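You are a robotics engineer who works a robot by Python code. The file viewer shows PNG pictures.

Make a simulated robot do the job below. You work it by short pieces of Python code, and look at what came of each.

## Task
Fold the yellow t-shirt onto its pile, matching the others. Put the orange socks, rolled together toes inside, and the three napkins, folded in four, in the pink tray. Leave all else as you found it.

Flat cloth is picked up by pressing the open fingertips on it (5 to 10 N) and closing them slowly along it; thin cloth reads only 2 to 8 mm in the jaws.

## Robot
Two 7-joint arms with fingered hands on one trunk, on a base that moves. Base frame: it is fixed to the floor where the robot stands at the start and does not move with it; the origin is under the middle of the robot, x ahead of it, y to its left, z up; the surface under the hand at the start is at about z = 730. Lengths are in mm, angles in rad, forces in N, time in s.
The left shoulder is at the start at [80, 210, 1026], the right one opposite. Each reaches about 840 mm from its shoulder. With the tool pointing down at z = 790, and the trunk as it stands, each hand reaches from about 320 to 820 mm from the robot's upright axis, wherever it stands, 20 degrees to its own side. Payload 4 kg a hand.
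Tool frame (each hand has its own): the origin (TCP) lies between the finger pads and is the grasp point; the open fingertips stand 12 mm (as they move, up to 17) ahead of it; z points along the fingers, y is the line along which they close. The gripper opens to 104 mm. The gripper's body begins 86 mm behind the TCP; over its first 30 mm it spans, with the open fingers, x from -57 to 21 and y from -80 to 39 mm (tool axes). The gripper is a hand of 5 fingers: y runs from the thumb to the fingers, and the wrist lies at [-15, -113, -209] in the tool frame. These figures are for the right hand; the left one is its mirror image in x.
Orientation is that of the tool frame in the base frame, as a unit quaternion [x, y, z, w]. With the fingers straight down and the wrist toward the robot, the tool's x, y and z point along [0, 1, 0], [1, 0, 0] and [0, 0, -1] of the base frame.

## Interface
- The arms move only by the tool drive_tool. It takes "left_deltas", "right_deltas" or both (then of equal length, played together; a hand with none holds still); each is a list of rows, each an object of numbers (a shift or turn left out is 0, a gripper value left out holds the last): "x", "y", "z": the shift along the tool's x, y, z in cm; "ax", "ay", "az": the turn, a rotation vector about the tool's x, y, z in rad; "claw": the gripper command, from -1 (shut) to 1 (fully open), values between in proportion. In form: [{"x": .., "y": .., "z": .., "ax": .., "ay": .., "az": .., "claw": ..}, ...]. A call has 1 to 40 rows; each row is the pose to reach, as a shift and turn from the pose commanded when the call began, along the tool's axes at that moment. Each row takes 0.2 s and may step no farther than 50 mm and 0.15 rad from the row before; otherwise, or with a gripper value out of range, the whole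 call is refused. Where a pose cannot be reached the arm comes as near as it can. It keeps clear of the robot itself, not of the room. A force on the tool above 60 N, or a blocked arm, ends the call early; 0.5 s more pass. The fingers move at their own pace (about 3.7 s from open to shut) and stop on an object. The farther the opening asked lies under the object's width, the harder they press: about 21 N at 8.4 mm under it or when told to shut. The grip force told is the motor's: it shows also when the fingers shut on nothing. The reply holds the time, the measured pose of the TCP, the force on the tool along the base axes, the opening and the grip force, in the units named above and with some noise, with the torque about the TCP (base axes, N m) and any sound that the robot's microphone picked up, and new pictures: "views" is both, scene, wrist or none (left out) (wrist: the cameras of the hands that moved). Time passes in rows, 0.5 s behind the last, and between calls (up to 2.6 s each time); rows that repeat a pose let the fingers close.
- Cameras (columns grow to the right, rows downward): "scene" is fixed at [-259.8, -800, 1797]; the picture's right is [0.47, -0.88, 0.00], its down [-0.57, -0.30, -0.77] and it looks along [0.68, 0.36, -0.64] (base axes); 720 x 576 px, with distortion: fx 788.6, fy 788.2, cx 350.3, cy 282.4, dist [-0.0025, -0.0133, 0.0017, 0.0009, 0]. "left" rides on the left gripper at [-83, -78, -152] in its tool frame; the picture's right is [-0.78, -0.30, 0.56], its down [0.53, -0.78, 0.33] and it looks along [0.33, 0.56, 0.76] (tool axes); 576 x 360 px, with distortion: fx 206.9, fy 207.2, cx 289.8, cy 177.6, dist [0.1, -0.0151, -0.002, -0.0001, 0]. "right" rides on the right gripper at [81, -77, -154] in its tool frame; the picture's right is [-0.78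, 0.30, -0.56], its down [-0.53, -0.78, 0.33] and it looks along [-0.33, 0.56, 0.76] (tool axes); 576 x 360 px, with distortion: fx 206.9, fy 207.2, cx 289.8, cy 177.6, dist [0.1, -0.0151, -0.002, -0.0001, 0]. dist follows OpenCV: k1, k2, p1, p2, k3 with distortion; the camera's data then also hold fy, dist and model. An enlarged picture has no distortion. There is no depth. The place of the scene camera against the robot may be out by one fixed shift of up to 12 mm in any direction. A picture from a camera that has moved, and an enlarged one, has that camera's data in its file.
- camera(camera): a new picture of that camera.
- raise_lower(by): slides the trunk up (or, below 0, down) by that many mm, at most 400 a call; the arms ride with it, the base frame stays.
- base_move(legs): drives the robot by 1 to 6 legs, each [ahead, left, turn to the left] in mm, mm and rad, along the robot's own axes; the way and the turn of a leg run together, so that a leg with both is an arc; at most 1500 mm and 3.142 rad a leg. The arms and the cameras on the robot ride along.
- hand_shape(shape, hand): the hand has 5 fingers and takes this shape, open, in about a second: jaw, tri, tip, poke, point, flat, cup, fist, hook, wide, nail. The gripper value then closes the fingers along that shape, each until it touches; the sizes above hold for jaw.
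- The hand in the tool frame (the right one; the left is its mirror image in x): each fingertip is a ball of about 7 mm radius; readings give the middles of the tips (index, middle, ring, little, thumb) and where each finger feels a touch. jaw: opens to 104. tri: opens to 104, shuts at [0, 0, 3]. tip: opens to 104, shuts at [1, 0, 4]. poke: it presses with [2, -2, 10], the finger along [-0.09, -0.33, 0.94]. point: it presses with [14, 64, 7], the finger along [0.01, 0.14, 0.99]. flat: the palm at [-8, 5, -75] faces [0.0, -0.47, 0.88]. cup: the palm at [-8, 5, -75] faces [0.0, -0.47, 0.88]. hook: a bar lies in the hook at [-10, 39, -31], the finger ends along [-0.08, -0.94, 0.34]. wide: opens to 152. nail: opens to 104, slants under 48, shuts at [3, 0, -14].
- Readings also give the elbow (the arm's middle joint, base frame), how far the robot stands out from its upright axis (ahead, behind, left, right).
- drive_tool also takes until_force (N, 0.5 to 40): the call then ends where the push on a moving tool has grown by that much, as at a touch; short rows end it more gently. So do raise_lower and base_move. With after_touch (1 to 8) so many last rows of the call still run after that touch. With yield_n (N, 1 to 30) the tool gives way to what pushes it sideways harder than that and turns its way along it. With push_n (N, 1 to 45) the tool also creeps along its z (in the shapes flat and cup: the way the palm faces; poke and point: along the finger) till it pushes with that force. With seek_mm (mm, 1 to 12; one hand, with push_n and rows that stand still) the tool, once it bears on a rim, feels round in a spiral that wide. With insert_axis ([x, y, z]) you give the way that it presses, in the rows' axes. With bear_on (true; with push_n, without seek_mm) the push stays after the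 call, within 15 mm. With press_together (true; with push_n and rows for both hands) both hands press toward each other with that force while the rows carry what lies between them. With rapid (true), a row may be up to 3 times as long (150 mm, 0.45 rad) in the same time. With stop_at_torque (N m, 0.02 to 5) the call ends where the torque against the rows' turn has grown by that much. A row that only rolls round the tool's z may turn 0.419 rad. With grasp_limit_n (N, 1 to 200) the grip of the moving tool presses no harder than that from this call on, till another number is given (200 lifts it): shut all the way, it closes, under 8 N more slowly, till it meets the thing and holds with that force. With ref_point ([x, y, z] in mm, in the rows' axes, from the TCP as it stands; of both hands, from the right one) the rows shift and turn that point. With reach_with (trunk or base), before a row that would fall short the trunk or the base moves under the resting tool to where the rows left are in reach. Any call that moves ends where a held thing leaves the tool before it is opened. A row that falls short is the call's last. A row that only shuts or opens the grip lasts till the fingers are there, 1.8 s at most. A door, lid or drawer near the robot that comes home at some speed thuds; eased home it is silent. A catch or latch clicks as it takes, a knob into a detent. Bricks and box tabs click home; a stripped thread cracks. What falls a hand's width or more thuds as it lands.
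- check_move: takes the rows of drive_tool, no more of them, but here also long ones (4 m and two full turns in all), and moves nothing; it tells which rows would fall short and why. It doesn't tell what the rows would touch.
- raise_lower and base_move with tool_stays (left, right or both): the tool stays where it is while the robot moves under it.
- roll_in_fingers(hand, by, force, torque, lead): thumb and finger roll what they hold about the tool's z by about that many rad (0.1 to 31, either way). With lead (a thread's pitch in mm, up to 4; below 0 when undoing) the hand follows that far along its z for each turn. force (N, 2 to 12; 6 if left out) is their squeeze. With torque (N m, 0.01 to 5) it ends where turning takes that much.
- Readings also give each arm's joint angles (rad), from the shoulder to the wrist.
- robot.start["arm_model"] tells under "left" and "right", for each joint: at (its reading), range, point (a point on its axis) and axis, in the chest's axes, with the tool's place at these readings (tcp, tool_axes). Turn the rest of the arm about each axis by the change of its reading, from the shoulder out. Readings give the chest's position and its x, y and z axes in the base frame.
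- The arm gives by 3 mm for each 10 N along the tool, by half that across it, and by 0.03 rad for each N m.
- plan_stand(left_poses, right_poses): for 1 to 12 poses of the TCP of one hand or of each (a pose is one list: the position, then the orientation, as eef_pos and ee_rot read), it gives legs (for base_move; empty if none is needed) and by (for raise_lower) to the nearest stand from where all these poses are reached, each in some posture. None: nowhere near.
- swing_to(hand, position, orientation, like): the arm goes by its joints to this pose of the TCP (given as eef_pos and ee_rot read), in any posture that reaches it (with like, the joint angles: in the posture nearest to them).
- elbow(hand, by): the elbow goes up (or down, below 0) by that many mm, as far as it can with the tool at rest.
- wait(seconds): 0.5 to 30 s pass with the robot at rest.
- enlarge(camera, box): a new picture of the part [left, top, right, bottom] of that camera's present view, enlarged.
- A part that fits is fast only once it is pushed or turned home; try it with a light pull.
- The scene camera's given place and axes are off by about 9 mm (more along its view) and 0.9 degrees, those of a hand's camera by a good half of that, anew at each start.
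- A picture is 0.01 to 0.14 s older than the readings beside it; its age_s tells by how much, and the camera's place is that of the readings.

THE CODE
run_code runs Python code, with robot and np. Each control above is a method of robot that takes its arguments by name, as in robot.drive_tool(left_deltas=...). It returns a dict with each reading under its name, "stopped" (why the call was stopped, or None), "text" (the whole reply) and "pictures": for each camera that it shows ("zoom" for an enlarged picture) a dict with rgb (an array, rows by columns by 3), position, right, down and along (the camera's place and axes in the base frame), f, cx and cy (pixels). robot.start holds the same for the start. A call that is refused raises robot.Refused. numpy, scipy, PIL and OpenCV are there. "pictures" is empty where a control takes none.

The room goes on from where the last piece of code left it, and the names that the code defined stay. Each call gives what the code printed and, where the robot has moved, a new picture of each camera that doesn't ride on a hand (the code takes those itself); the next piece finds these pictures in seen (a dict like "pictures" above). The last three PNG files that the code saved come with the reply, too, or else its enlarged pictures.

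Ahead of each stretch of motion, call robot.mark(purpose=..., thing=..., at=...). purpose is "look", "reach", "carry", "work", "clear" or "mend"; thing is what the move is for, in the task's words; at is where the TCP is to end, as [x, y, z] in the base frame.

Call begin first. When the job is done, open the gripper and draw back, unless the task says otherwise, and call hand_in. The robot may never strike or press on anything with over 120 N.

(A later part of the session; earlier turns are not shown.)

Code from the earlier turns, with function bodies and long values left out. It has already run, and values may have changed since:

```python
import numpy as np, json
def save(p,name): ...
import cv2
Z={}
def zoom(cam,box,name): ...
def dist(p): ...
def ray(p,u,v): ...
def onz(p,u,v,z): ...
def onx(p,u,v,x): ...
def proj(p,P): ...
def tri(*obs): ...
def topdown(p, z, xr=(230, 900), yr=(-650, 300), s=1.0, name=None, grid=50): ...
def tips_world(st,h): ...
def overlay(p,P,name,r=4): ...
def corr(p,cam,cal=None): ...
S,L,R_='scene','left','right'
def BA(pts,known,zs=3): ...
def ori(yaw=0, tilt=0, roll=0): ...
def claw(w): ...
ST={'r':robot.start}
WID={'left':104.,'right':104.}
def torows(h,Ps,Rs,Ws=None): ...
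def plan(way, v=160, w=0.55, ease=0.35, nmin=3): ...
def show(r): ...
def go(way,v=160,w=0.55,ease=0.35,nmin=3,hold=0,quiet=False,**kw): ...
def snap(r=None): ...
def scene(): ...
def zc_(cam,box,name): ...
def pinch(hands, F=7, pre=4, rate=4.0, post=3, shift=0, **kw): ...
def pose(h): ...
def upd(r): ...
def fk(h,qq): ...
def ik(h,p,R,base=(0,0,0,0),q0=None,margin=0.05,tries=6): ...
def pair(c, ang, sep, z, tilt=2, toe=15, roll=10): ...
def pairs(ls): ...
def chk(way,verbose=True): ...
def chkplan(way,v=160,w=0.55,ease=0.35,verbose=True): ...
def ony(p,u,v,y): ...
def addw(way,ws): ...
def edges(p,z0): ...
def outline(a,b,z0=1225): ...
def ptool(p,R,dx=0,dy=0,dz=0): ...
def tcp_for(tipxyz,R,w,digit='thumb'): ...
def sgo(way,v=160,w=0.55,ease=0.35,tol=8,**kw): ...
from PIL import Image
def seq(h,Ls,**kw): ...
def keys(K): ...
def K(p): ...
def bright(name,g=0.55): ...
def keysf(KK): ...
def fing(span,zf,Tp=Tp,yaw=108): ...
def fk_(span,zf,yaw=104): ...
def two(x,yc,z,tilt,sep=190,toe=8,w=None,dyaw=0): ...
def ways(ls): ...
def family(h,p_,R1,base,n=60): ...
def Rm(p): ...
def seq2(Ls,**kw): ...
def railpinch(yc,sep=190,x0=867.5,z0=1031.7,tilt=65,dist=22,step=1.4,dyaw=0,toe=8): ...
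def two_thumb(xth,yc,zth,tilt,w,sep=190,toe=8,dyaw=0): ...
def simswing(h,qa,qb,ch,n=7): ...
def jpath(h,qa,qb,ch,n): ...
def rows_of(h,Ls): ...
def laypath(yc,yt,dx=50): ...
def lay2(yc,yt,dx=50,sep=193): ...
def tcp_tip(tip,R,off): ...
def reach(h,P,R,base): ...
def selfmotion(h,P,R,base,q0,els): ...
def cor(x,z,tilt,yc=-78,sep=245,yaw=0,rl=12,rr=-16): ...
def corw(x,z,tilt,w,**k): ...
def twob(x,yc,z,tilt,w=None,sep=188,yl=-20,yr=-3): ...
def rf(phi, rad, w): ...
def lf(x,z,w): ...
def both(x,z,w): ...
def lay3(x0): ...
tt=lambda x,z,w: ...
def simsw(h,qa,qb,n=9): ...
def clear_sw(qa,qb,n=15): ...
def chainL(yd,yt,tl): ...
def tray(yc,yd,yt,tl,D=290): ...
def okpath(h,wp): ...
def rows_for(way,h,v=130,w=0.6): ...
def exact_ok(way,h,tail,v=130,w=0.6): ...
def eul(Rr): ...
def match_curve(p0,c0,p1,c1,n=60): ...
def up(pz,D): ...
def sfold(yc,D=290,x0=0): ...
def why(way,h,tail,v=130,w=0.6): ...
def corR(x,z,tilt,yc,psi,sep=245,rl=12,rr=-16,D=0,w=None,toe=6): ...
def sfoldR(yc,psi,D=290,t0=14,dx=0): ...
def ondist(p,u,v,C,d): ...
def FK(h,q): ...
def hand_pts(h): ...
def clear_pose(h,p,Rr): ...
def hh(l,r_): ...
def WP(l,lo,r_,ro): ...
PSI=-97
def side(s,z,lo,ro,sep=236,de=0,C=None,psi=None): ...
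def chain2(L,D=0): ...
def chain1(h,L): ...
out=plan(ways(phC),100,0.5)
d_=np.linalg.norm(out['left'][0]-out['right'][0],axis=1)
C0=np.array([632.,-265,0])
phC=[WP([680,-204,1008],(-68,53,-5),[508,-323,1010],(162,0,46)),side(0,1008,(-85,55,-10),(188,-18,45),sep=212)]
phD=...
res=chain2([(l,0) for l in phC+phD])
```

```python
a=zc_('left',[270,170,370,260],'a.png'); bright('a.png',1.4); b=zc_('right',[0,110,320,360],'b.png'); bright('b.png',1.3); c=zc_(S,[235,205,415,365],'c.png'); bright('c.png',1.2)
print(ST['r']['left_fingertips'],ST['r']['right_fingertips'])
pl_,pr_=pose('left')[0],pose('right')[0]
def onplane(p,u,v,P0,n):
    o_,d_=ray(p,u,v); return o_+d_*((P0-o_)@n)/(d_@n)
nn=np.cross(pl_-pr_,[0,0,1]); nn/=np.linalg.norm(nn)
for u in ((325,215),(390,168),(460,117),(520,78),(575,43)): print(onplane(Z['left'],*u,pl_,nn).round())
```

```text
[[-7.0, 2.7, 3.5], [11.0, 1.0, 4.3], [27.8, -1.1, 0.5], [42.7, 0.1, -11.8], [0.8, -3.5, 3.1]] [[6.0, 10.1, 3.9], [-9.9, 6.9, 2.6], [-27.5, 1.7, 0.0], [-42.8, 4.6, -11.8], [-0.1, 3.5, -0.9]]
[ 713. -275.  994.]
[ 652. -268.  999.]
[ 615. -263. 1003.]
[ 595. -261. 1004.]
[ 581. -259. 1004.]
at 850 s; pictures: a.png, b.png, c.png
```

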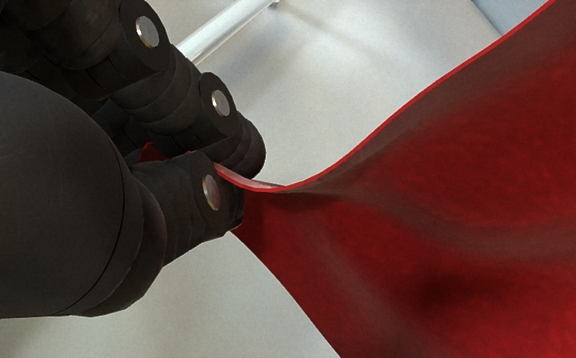

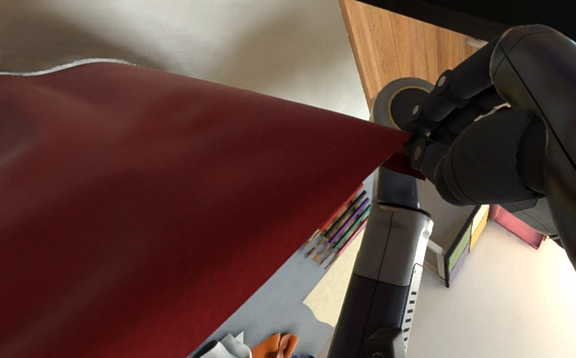

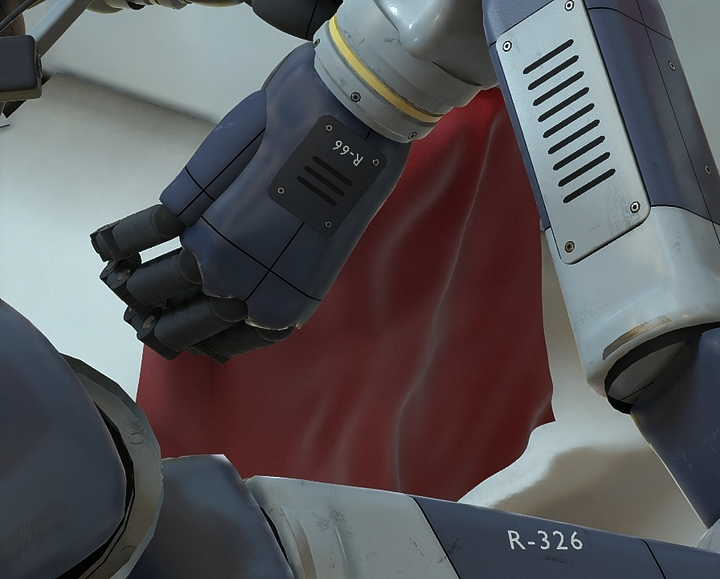

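```python
ph1=[side(39,990,(-86,52,-10),(188,-20,43),sep=217),side(94,943,(-88,44,-8),(187,-22,38),sep=221),side(142,895,(-89,39,-6),(184,-20,30),sep=222),side(195,842,(-90,34,-5),(178,-16,22),sep=222)]
ph2=[side(172,840,(-90,33,-5),(176,-10,22),sep=222),side(112,822,(-90,30,-5),(172,0,20),sep=222),side(66,785,(-90,27,-3),(168,6,17),sep=222),side(45,755,(-90,24,0),(165,8,15),sep=222)]
res=chain2([(l,0) for l in ph1+ph2]); print(res)
if res=='ok':
    robot.mark(purpose='work',thing='red napkin',at=[float(v) for v in ph1[-1]['left'][0]])
    r=sgo(ways(ph1),v=110,w=0.5); print(r['left_joint angles'],r['right_joint angles'])
    snap(); c=zc_(S,[240,240,460,430],'c.png')
```

```text
ok
t=852.7 stopped=None
 left p=[717.7, -473.9, 843.0] F=[-1.2, -0.8, -0.4] w=0.0 f=20.9 elbow=[430.0, -158.0, 931.0]
 right p=[499.0, -446.1, 841.1] F=[0.0, 1.5, 0.1] w=0.9 f=20.8 elbow=[287.0, -659.0, 1069.0]
[-0.663, 0.702, 0.764, 1.042, 0.745, -1.148, -1.482] [0.833, 1.225, -1.625, 1.627, 1.681, -1.733, -2.805]
at 853 s; pictures: scene, l.png, r.png, c.png
```

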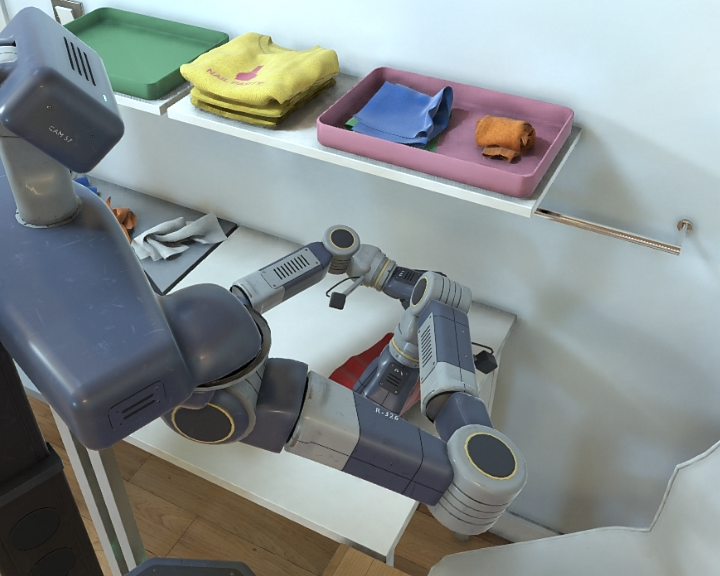

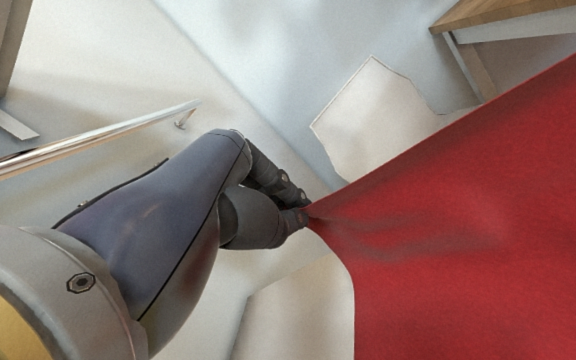

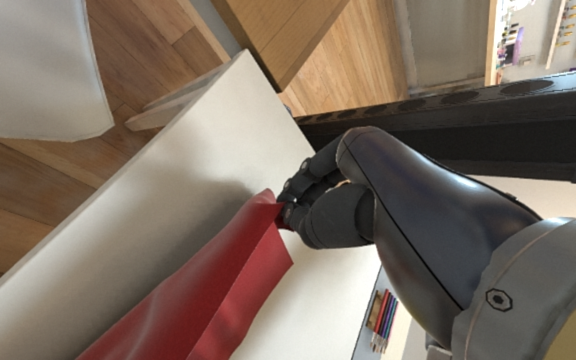

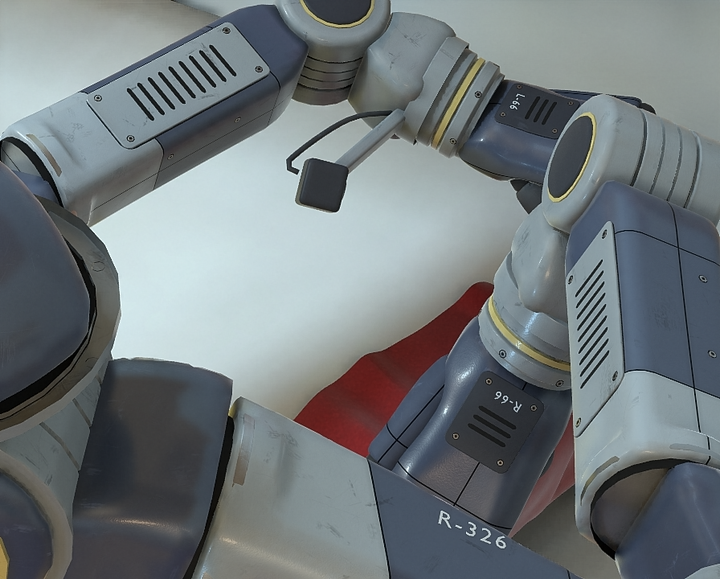

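```python
f_=np.array([np.cos(np.radians(PSI)),np.sin(np.radians(PSI)),0]); e_=np.array([-f_[1],f_[0],0])
def se(X): X=np.array(X); return (round(float((X-C0)@f_)),round(float((X-C0)@e_)),round(float(X[2])))
for u in ((293,263),(262,305),(228,358),(275,225),(268,188),(250,198),(200,250),(130,310),(78,358)): 
    X=onz(Z['right'],*u,732); print('R',u,X.round(),se(X))
for u in ((490,283),(472,284),(410,335),(362,355),(293,420),(510,538),(573,480)):
    X=onz(c,*u,732); print('S',u,X.round(),se(X))
b=zc_('right',[180,160,340,360],'b.png'); bright('b.png',1.3); c2=zc_(S,[340,315,420,380],'c2.png'); bright('c2.png',1.3)
print(se(pose('left')[0]),se(pose('right')[0]))
```

```text
R (293, 263) [ 523. -266.  732.] (14, -108, 732)
R (262, 305) [ 596. -289.  732.] (28, -33, 732)
R (228, 358) [ 663. -302.  732.] (33, 36, 732)
R (275, 225) [ 492. -349.  732.] (101, -129, 732)
R (268, 188) [ 456. -400.  732.] (155, -158, 732)
R (250, 198) [ 485. -416.  732.] (168, -128, 732)
R (200, 250) [ 567. -433.  732.] (175, -44, 732)
R (130, 310) [ 634. -457.  732.] (190, 26, 732)
R (78, 358) [ 672. -467.  732.] (196, 64, 732)
S (490, 283) [ 781. -342.  732.] (58, 157, 732)
S (472, 284) [ 775. -332.  732.] (49, 150, 732)
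S (410, 335) [ 716. -318.  732.] (42, 90, 732)
S (362, 355) [ 687. -299.  732.] (27, 58, 732)
S (293, 420) [ 619. -288.  732.] (24, -10, 732)
S (510, 538) [ 596. -442.  732.] (180, -14, 732)
S (573, 480) [ 653. -456.  732.] (187, 44, 732)
(197, 111, 843) (196, -110, 841)
at 853 s; pictures: b.png, c2.png
```

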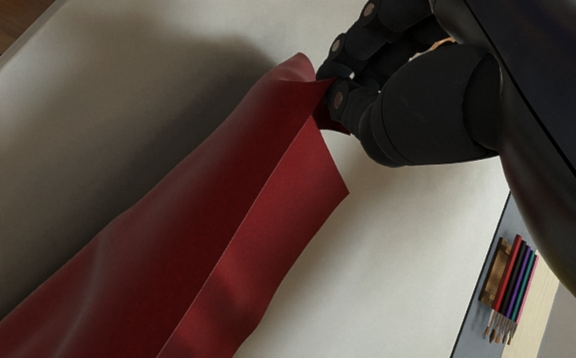

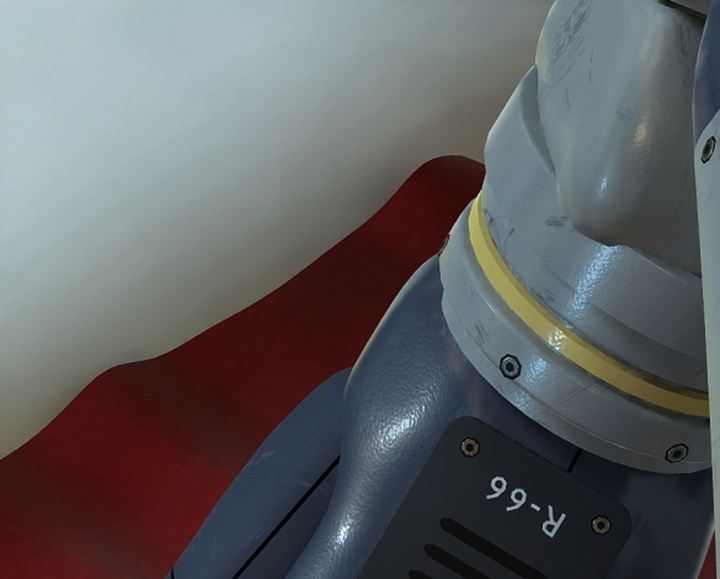

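```python
C1=C0+f_*33+e_*23; PS1=PSI-9
def side2(s,z,lo,ro,sep=224,de=4): return side(s,z,lo,ro,sep=sep,de=de,C=C1,psi=PS1)
ph2=[side2(135,838,(-93,33,-5),(175,-10,22)),side2(78,820,(-96,30,-5),(171,0,20)),side2(36,787,(-98,26,-3),(167,6,17)),side2(18,760,(-99,22,0),(164,8,15))]
for w_ in ph2: print(w_['left'][0].round(),w_['right'][0].round(),clear_pose('left',*w_['left']),clear_pose('right',*w_['right']),hh(w_['left'],w_['right']))
res=chain2([(l,0) for l in ph2]); print(res)
if res=='ok':
    robot.mark(purpose='work',thing='red napkin',at=[float(v) for v in ph2[-1]['left'][0]])
    r=sgo(ways(ph2),v=95,w=0.5); print(r['left_joint angles'],r['right_joint angles'])
    snap(); c=zc_(S,[270,270,470,430],'c.png')
```

```text
[ 725. -462.  838.] [ 510. -401.  838.] [ 97. 140. 107.] [228.  90. 121.] 90
[ 741. -408.  820.] [ 525. -346.  820.] [ 79. 147.  92.] [180.  85. 109.] 69
[ 752. -367.  787.] [ 537. -305.  787.] [ 75. 166.  64.] [158. 117.  80.] 54
[ 757. -350.  760.] [ 542. -288.  760.] [ 77. 181.  41.] [158. 145.  53.] 52
ok
t=855.5 stopped=None
 left p=[758.5, -347.8, 760.2] F=[-3.2, -1.5, -0.1] w=0.0 f=21.2 elbow=[505.0, -122.0, 947.0]
 right p=[543.2, -287.9, 760.4] F=[0.1, 0.3, 1.8] w=0.9 f=21.1 elbow=[425.0, -528.0, 1025.0]
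[-0.253, 0.796, 0.667, 0.705, 0.572, -1.461, -1.707] [0.12, 1.073, -1.571, 0.955, 1.869, -1.7, -2.452]
at 856 s; pictures: scene, l.png, r.png, c.png
```

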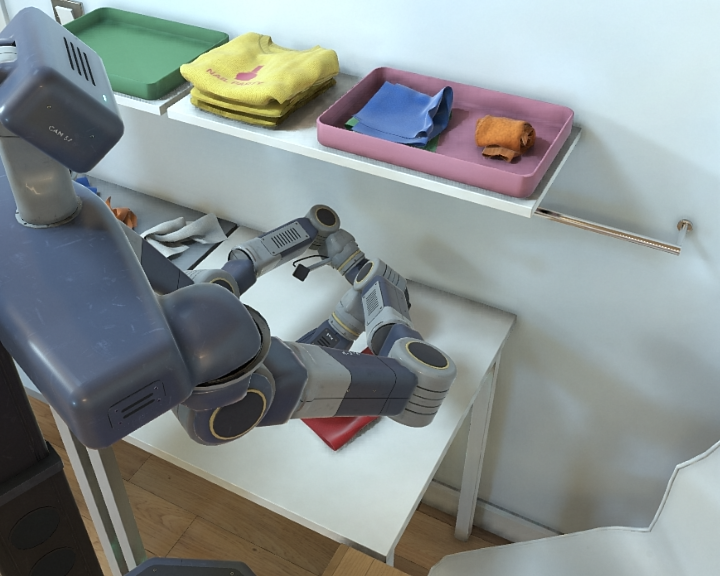

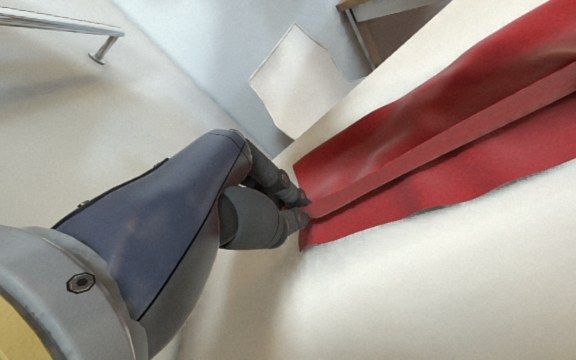

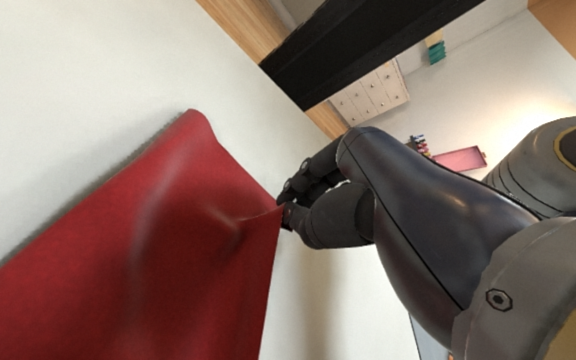

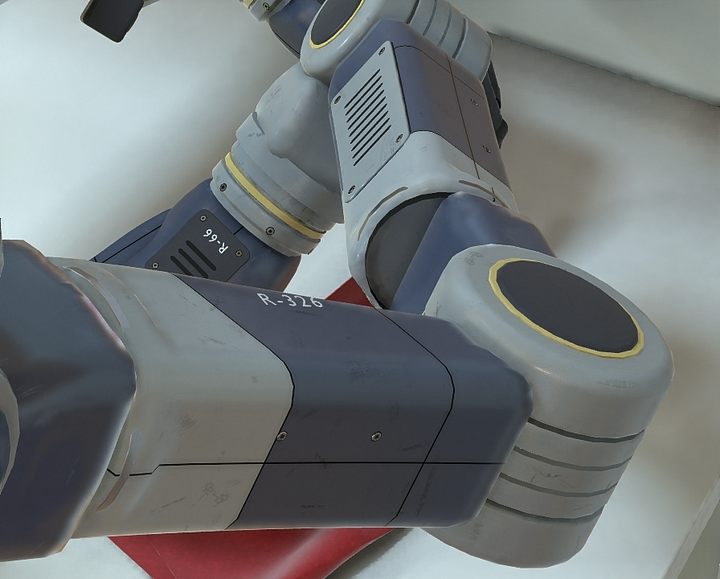

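```python
f1=np.array([np.cos(np.radians(PS1)),np.sin(np.radians(PS1)),0]); e1=np.array([-f1[1],f1[0],0])
def se1(X): X=np.array(X); return (round(float((X-C1)@f1)),round(float((X-C1)@e1)),round(float(X[2])))
for nm,u,z_ in (('bot corner',(301,250),732),('bot',(360,230),732),('bot',(420,212),732),('bot',(470,196),732),('bot',(575,159),732),('fold corner',(293,165),738),('fold',(350,126),738),('fold',(420,85),738),('fold',(500,28),738)):
    X=onz(Z['left'],*u,z_); print('L',nm,X.round(),se1(X))
for nm,u,z_ in (('fold corner',(190,109),738),('fold',(130,168),738),('fold',(60,220),738),('fold',(0,267),738),('side',(218,142),734),('side',(270,195),734)):
    X=onz(Z['right'],*u,z_); print('R',nm,X.round(),se1(X))
print(se1(pose('left')[0]),se1(pose('right')[0]))
a=zc_('left',[260,130,440,270],'a.png'); bright('a.png',1.3); b=zc_('right',[170,90,340,280],'b.png'); bright('b.png',1.3)
```

```text
L bot corner [ 779. -340.  732.] (3, 135, 732)
L bot [ 724. -322.  732.] (0, 76, 732)
L bot [ 684. -308.  732.] (-2, 34, 732)
L bot [ 658. -300.  732.] (-3, 7, 732)
L bot [ 617. -289.  732.] (-2, -36, 732)
L fold corner [ 751. -464.  738.] (130, 141, 738)
L fold [ 664. -446.  738.] (137, 53, 738)
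L fold [ 594. -420.  738.] (130, -21, 738)
L fold [ 530. -411.  738.] (139, -86, 738)
R fold corner [ 478. -382.  738.] (126, -143, 738)
R fold [ 540. -402.  738.] (128, -79, 738)
R fold [ 572. -416.  738.] (132, -44, 738)
R fold [ 591. -423.  738.] (134, -24, 738)
R side [ 490. -354.  734.] (95, -140, 734)
R side [ 517. -288.  734.] (25, -132, 734)
(16, 117, 760) (17, -107, 760)
at 856 s; pictures: a.png, b.png
```

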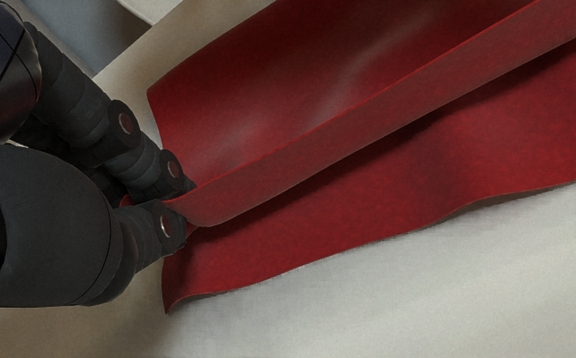

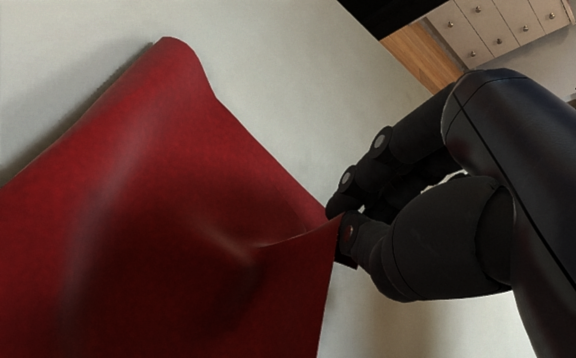

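```python
def P1(s,e,z): return C1+f1*s+e1*e+[0,0,z]
def row(sl,el,zl,lo,wl,sr,er,zr,ro,wr): return {'left':(P1(sl,el,zl),ori(*lo),wl),'right':(P1(sr,er,zr),ori(*ro),wr)}
Ls=[row(14,118,758,(-99,22,0),6, 15,-109,758,(164,8,15),6),
    row(11,119,758,(-99,21,0),12, 13,-111,758,(164,8,15),12),
    row(7,120,759,(-99,20,0),18, 9,-113,759,(164,8,15),18),
    row(2,121,762,(-99,19,0),24, 2,-115,762,(163,8,15),23),
    row(-6,122,770,(-98,18,0),29, -8,-117,770,(161,8,15),26),
    row(-14,121,785,(-96,17,0),34, -17,-120,786,(157,8,14),28)]
tailL=[(P1(-5,100,815),ori(-80,14,0),44),(P1(35,55,825),ori(-50,8,0),56),(P1(70,10,800),ori(-22,2,0),64)]
tailR=[(P1(20,-135,835),ori(135,10,10),30),(P1(130,-125,885),ori(95,14,4),32),(np.array([535.,-570,905]),ori(62,20,0),34)]
LL=[(l,0) for l in Ls]+[({'left':a_[:2],'right':b_[:2]},0) for a_,b_ in zip(tailL,tailR)]
for l,_ in LL[5:]: print(l['left'][0].round(),l['right'][0].round(),clear_pose('left',*l['left'][:2]),clear_pose('right',*l['right'][:2]),hh(l['left'],l['right']))
print(chain2(LL))
print(chain1('left',[l['left'][:2] for l,_ in LL]+[(P1(85,0,775),ori(-16,0,0)),(P1(85,0,740),ori(-16,0,0)),(P1(85,0,860),ori(-16,2,0)),([600,-345,900],ori(-10,8)),([595,-330,1010],ori(-4,12))]+tray(-325,0,12,20,D=285)))
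```

```text
[ 771. -320.  785.] [ 540. -251.  786.] [ 42. 140.  71.] [160. 121.  79.] 67
[ 748. -323.  815.] [ 516. -283.  835.] [ 79. 102. 104.] [204.  98. 127.] 74
[ 694. -349.  825.] [ 495. -391.  885.] [136.  96. 119.] [300. 147. 174.] 21
[ 641. -371.  800.] [ 535. -570.  905.] [198. 156.  94.] [272. 156. 188.] 96
ok
left hand would fall short: row 8, 9, 10, 11, 12, 13, 14, 15, 16, 17 (row 8: the arm would meet the other arm; short by 16.0 mm and 0.14 rad; another
at 856 s; pictures: scene
```

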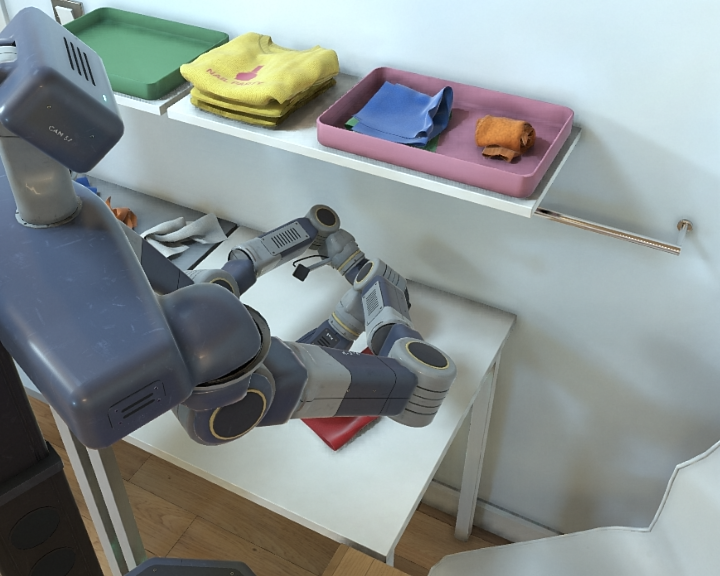

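```python
tailL=[(P1(-12,110,812),ori(-86,15,0),42),(P1(5,85,828),ori(-66,11,0),52),(P1(40,45,825),ori(-42,6,0),60),(P1(72,8,800),ori(-20,1,0),66)]
tailR=[(P1(25,-138,835),ori(135,10,10),30),(P1(130,-130,880),ori(100,14,4),32),(np.array([510.,-520,895]),ori(75,18,0),34),(np.array([540.,-585,900]),ori(58,22,0),34)]
TT=[{'left':a_,'right':b_} for a_,b_ in zip(tailL,tailR)]
for l in TT: print(l['left'][0].round(),l['right'][0].round(),clear_pose('left',*l['left'][:2]),clear_pose('right',*l['right'][:2]),hh(l['left'],l['right']))
rp=tailR[-1][:2]
fut=[{'left':l_,'right':rp} for l_ in [(P1(85,0,775),ori(-16,0,0)),(P1(85,0,740),ori(-16,0,0)),(P1(85,0,860),ori(-16,2,0))]]
fut+=[{'left':(np.array([600,-345,900.]),ori(-10,8)),'right':(np.array([560,-590,940.]),ori(40,22))},{'left':(np.array([595,-320,1010.]),ori(-6,12)),'right':(np.array([585,-580,1010.]),ori(20,20))}]
fut+=[{'left':(np.array(l_[0],float),l_[1]),'right':fut[-1]['right']} for l_ in tray(-325,-4,12,20,D=285)]
print(chain2([(l,0) for l in Ls+TT+fut]))
```

```text
[ 760. -319.  812.] [ 511. -287.  835.] [ 54. 107. 100.] [208. 100. 127.] 105
[ 731. -329.  828.] [ 490. -390.  880.] [102.  81. 120.] [291. 141. 169.] 95
[ 683. -351.  825.] [ 510. -520.  895.] [145. 104. 121.] [293. 175. 180.] 121
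[ 639. -372.  800.] [ 540. -585.  900.] [199. 155.  94.] [271. 160. 181.] 107
ok
at 856 s; pictures: scene
```

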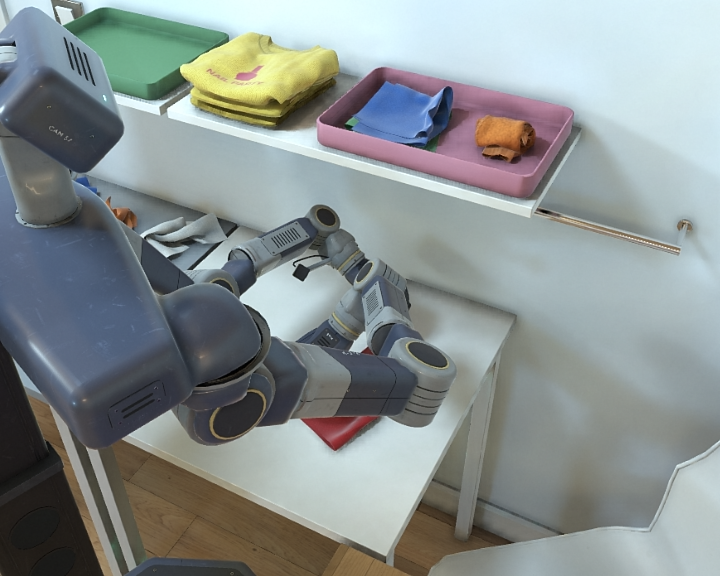

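```python
robot.mark(purpose='clear',thing='red napkin',at=[float(v) for v in Ls[-1]['left'][0]])
r=seq2(Ls)
snap()
```

```text
t=857.3 stopped=None
 left p=[771.4, -321.4, 784.8] F=[-0.7, -0.4, 0.8] w=32.6 f=0.0 elbow=[503.0, -120.0, 945.0]
 right p=[540.3, -250.9, 785.9] F=[-1.4, 0.2, 0.1] w=26.4 f=0.2 elbow=[426.0, -529.0, 1028.0]
at 857 s; pictures: scene, l.png, r.png
```

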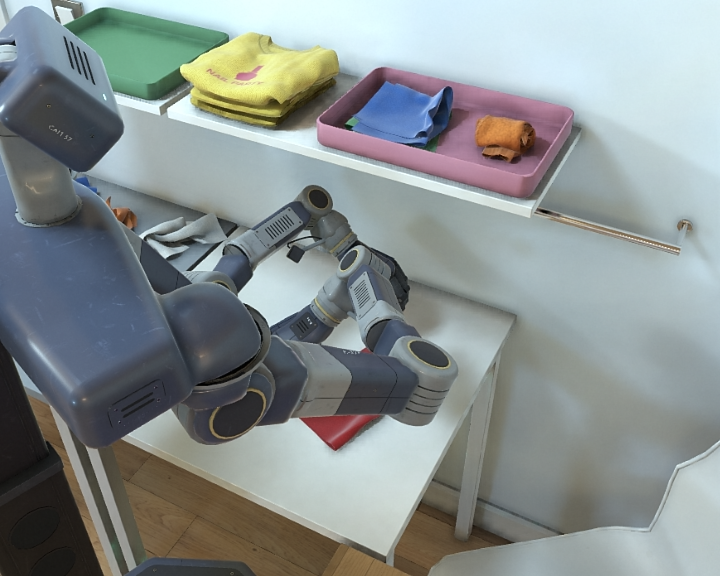

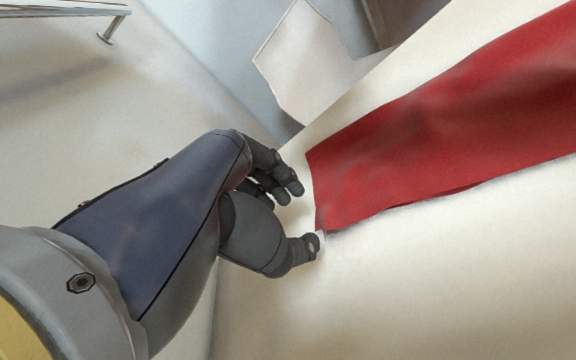

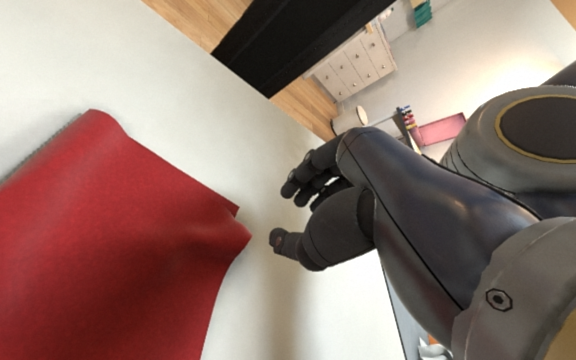

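```python
robot.mark(purpose='reach',thing='red napkin',at=[float(v) for v in P1(85,0,745)])
r=sgo(ways(TT),v=150,w=0.65); print(r['left_joint angles'],r['right_joint angles'])
snap()
im1=topdown(Z['left'],733,xr=(450,820),yr=(-500,-230),s=2,grid=25); im2=topdown(Z['right'],733,xr=(450,820),yr=(-500,-230),s=2,grid=25)
Image.fromarray(np.hstack([im1,im2])).save('t.png')
```

```text
t=861.7 stopped=None
 left p=[638.1, -372.6, 800.1] F=[-1.4, -1.4, -0.1] w=66.0 f=0.1 elbow=[337.0, -114.0, 894.0]
 right p=[539.2, -584.8, 900.8] F=[-1.1, 0.8, 0.6] w=33.0 f=0.0 elbow=[167.0, -655.0, 1032.0]
[-1.182, 0.457, 0.667, 1.536, -0.593, -1.286, 0.469] [1.267, 1.105, -1.386, 1.307, 2.089, -1.426, -1.443]
at 862 s; pictures: scene, l.png, r.png, t.png
```

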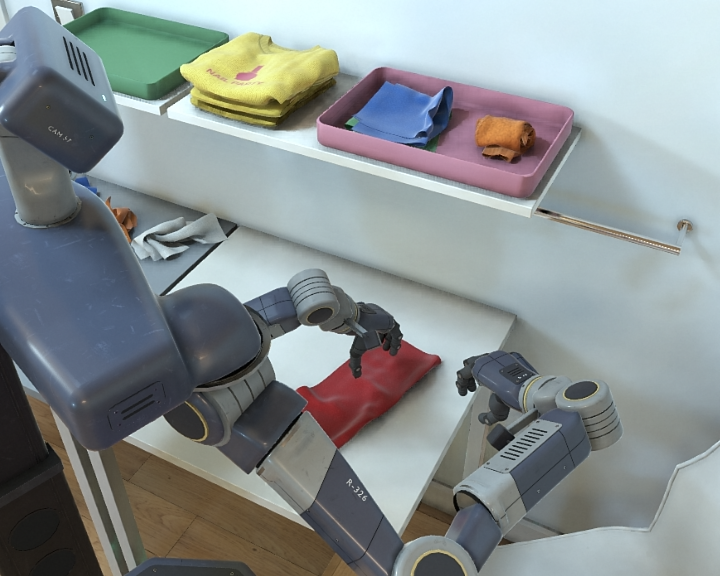

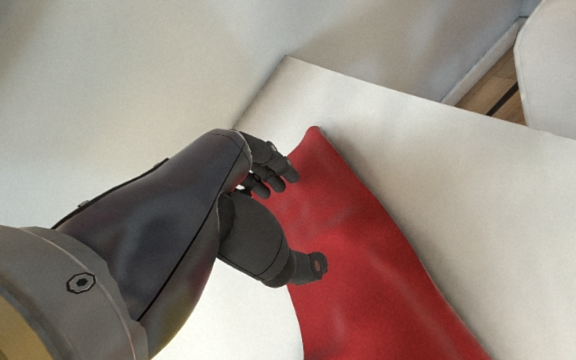

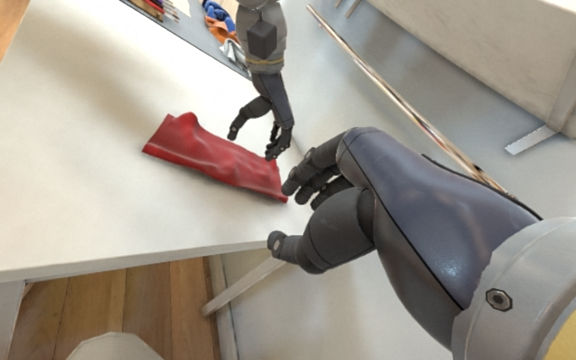

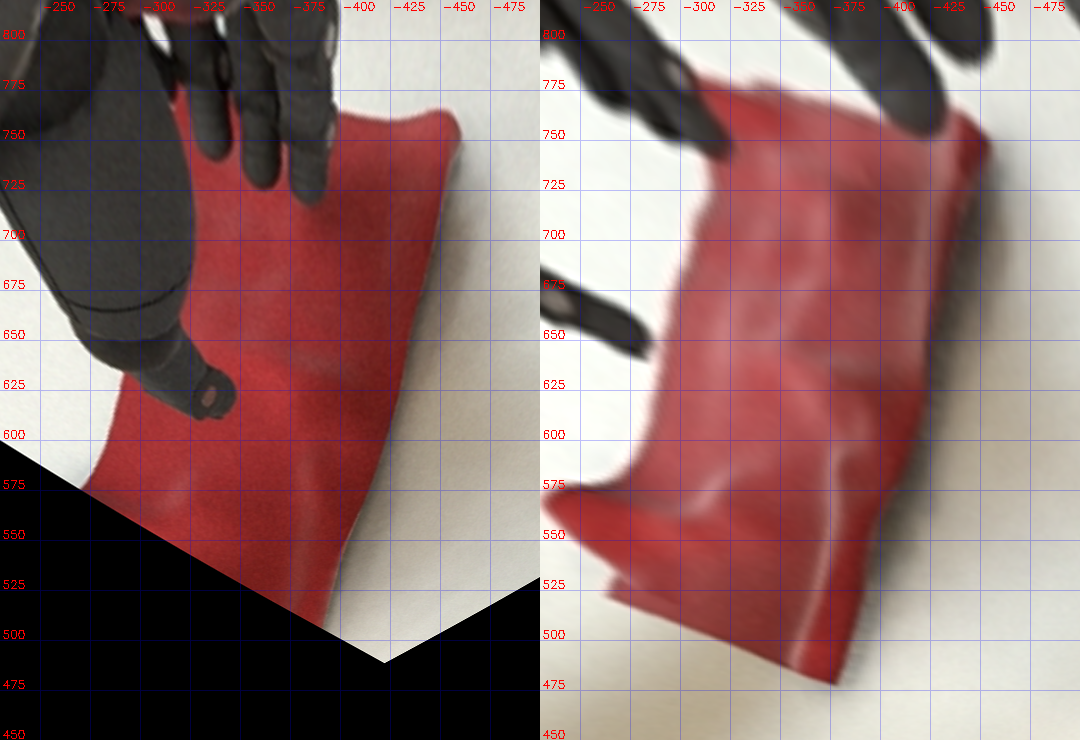

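```python
b=zc_('right',[130,95,300,215],'b.png'); c=zc_(S,[285,320,455,456],'c.png')
def td1(p,z,s=2.4):
    es=np.arange(170,-170,-1/s); ss=np.arange(-40,180,1/s); S_,E_=np.meshgrid(ss,es)
    P=C1[None]+S_.reshape(-1,1)*f1+E_.reshape(-1,1)*e1+[0,0,z]; uv=proj(p,P).astype(np.float32)
    im=np.ascontiguousarray(cv2.remap(np.asarray(p['rgb']).astype(np.uint8),uv[:,0].reshape(S_.shape),uv[:,1].reshape(S_.shape),cv2.INTER_CUBIC)); ov=im.copy()
    for e in range(-150,151,25):
        y=int((170-e)*s); cv2.line(ov,(0,y),(im.shape[1],y),(0,0,255),1); cv2.putText(ov,str(e),(2,y-2),0,0.4,(0,0,0),1); cv2.putText(im,str(e),(2,y-2),0,0.4,(0,0,0),1)
    for s_ in range(-25,176,25):
        x=int((s_+40)*s); cv2.line(ov,(x,0),(x,im.shape[0]),(0,0,255),1); cv2.putText(ov,str(s_),(x+2,12),0,0.4,(0,0,0),1); cv2.putText(im,str(s_),(x+2,12),0,0.4,(0,0,0),1)
    return cv2.addWeighted(im,0.7,ov,0.3,0)
Image.fromarray(np.hstack([td1(b,734,2),td1(c,734,2),td1(Z['left'],734,2)])).save('t.png')
```

```text
at 862 s; pictures: b.png, c.png, t.png
```

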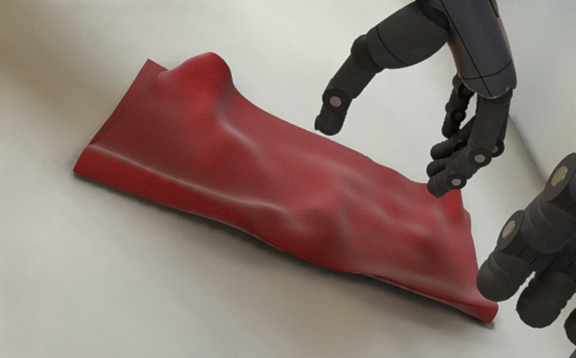

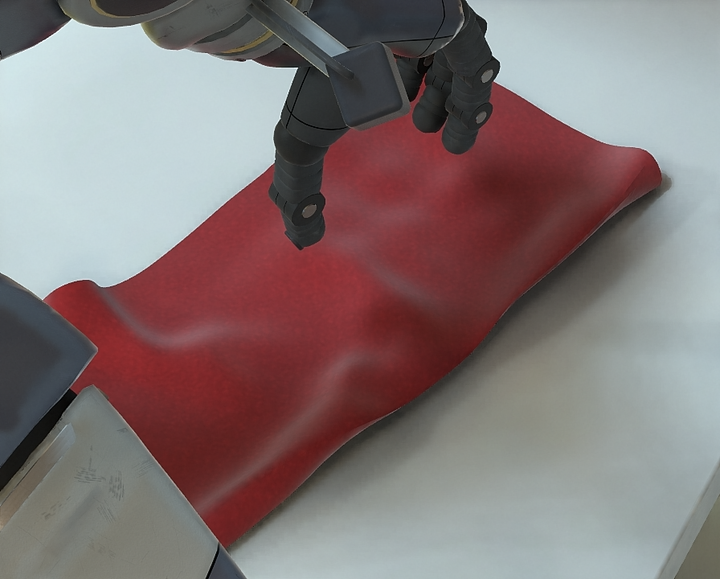

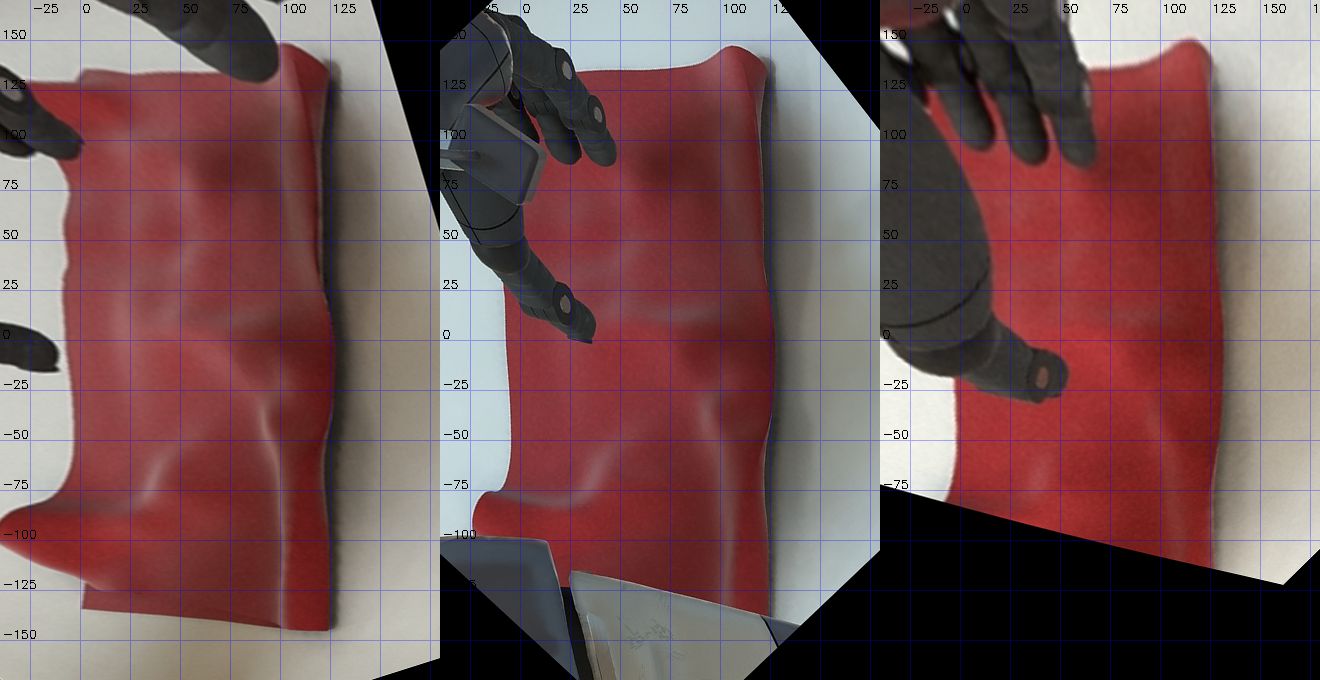

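```python
Rp=ori(-16,0.5,0); pp=P1(81,-3,747)
r=sgo({'left':[(P1(80,-2,772),Rp,68),(pp,Rp,68)]},v=70)
robot.mark(purpose='work',thing='red napkin',at=[float(pp[0]),float(pp[1]),742])
WID['left']=68.
r=pinch(['left'],F=8,pre=3,rate=4.2,post=2)
print(r['left_fingertips'])
snap(); b=zc_('right',[130,85,300,215],'b.png'); a=zc_('left',[230,120,480,360],'a.png')
```

```text
t=863.3 stopped=None
 left p=[625.3, -376.8, 746.8] F=[0.1, -1.1, -0.7] w=67.8 f=0.1 elbow=[333.0, -102.0, 889.0]
 right p=[539.4, -585.1, 900.9] F=[-1.2, 0.6, 0.7] w=33.0 f=0.1 elbow=[167.0, -655.0, 1032.0]
t=869.2 stopped=None
 left p=[625.7, -378.9, 742.5] F=[-0.9, -0.6, 9.3] w=12.5 f=21.2 elbow=[334.0, -101.0, 889.0]
 right p=[538.9, -584.8, 901.2] F=[-0.7, 0.5, 0.4] w=33.0 f=0.0 elbow=[168.0, -655.0, 1032.0]
[[-5.8, 13.3, 3.3], [10.7, 13.6, 3.4], [28.4, 10.9, 0.3], [44.0, 11.7, -11.7], [-0.7, -1.4, -1.3]]
at 869 s; pictures: scene, r.png, b.png, a.png
```

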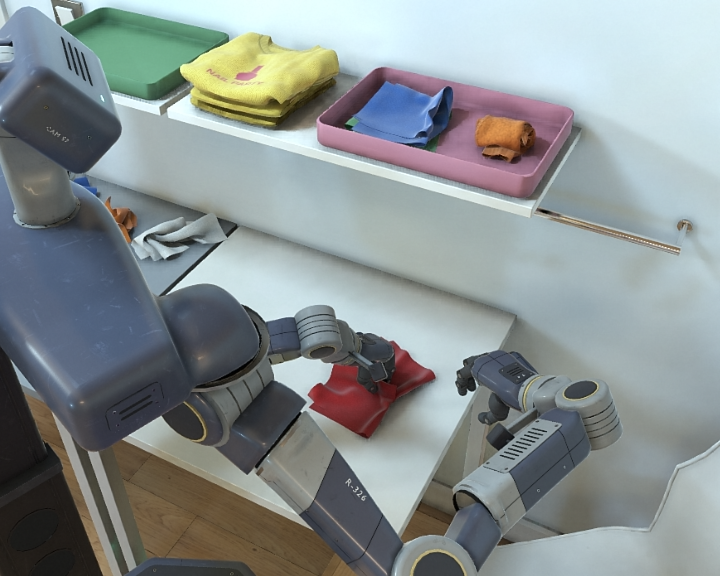

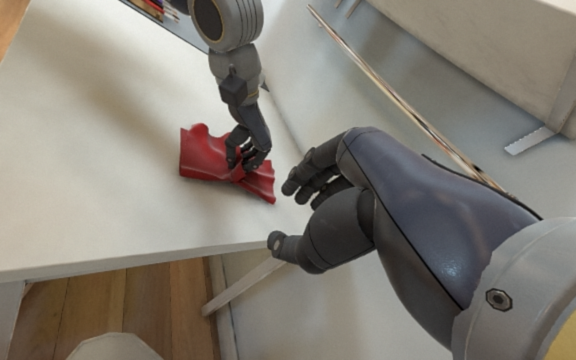

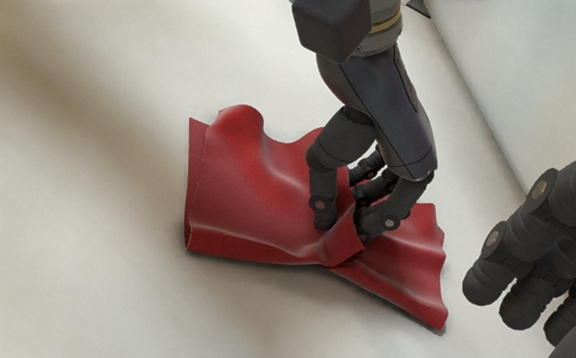

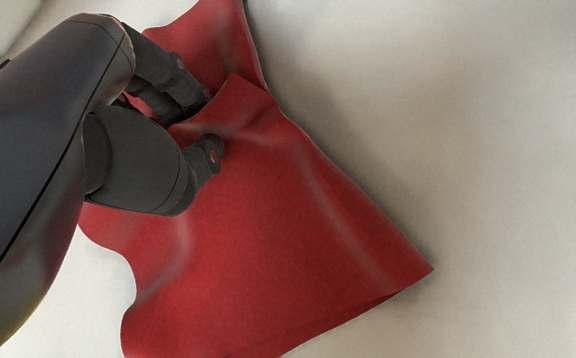

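```python
c=zc_(S,[290,325,450,453],'c.png')
Image.fromarray(np.hstack([td1(b,734,2),td1(c,734,2),td1(Z['left'],734,2)])).save('t.png')
p_,R1=pose('left'); print([se1(p_+R1.apply(t)) for t in r['left_fingertips']])
```

```text
[(88, 11, 735), (72, 11, 735), (54, 8, 738), (38, 9, 750), (83, -4, 740)]
at 869 s; pictures: c.png, t.png
```

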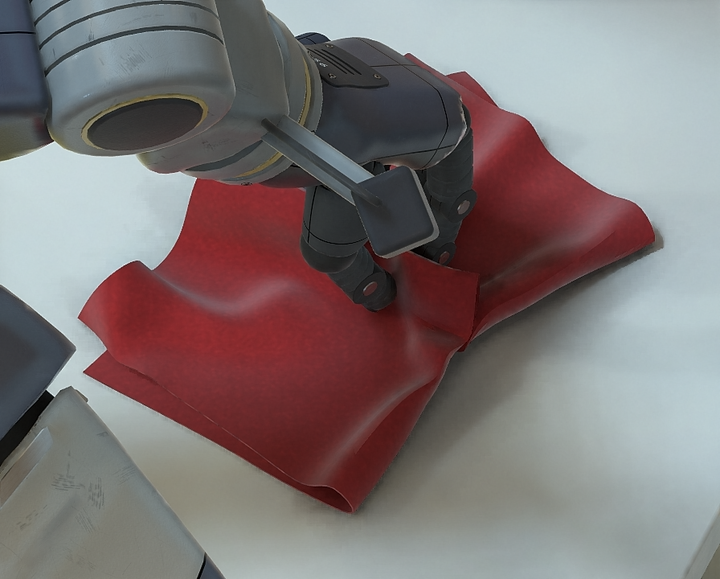

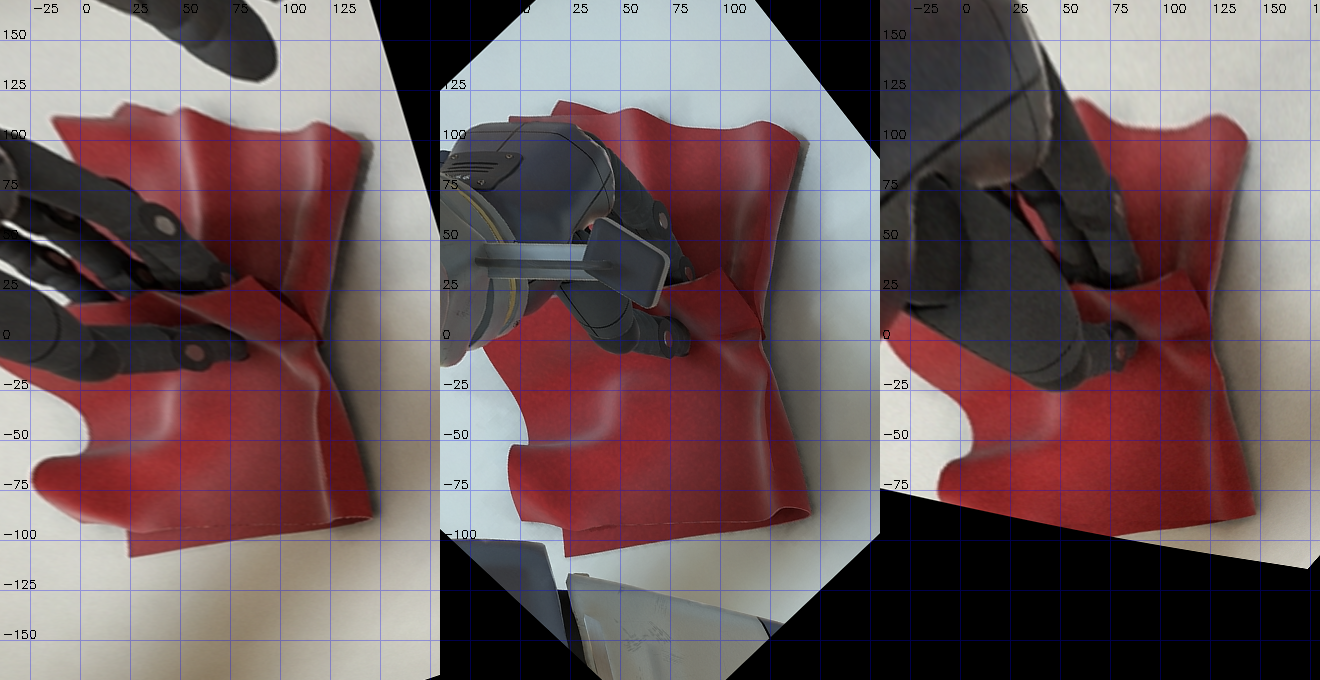

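```python
robot.mark(purpose='carry',thing='red napkin',at=[595,-320,1010])
p_,R1=pose('left')
r=sgo({'left':[(p_+[0,0,48],ori(-16,1))]},v=80)
snap(); b=zc_('right',[150,85,300,215],'b.png'); c=zc_(S,[290,315,450,443],'c.png')
```

```text
t=870.9 stopped=None
 left p=[625.5, -377.7, 784.3] F=[0.0, -0.5, -1.2] w=8.8 f=21.4 elbow=[335.0, -114.0, 894.0]
 right p=[539.4, -585.0, 901.1] F=[-0.2, -0.1, 0.2] w=33.0 f=0.0 elbow=[167.0, -655.0, 1032.0]
at 871 s; pictures: scene, r.png, b.png, c.png
```

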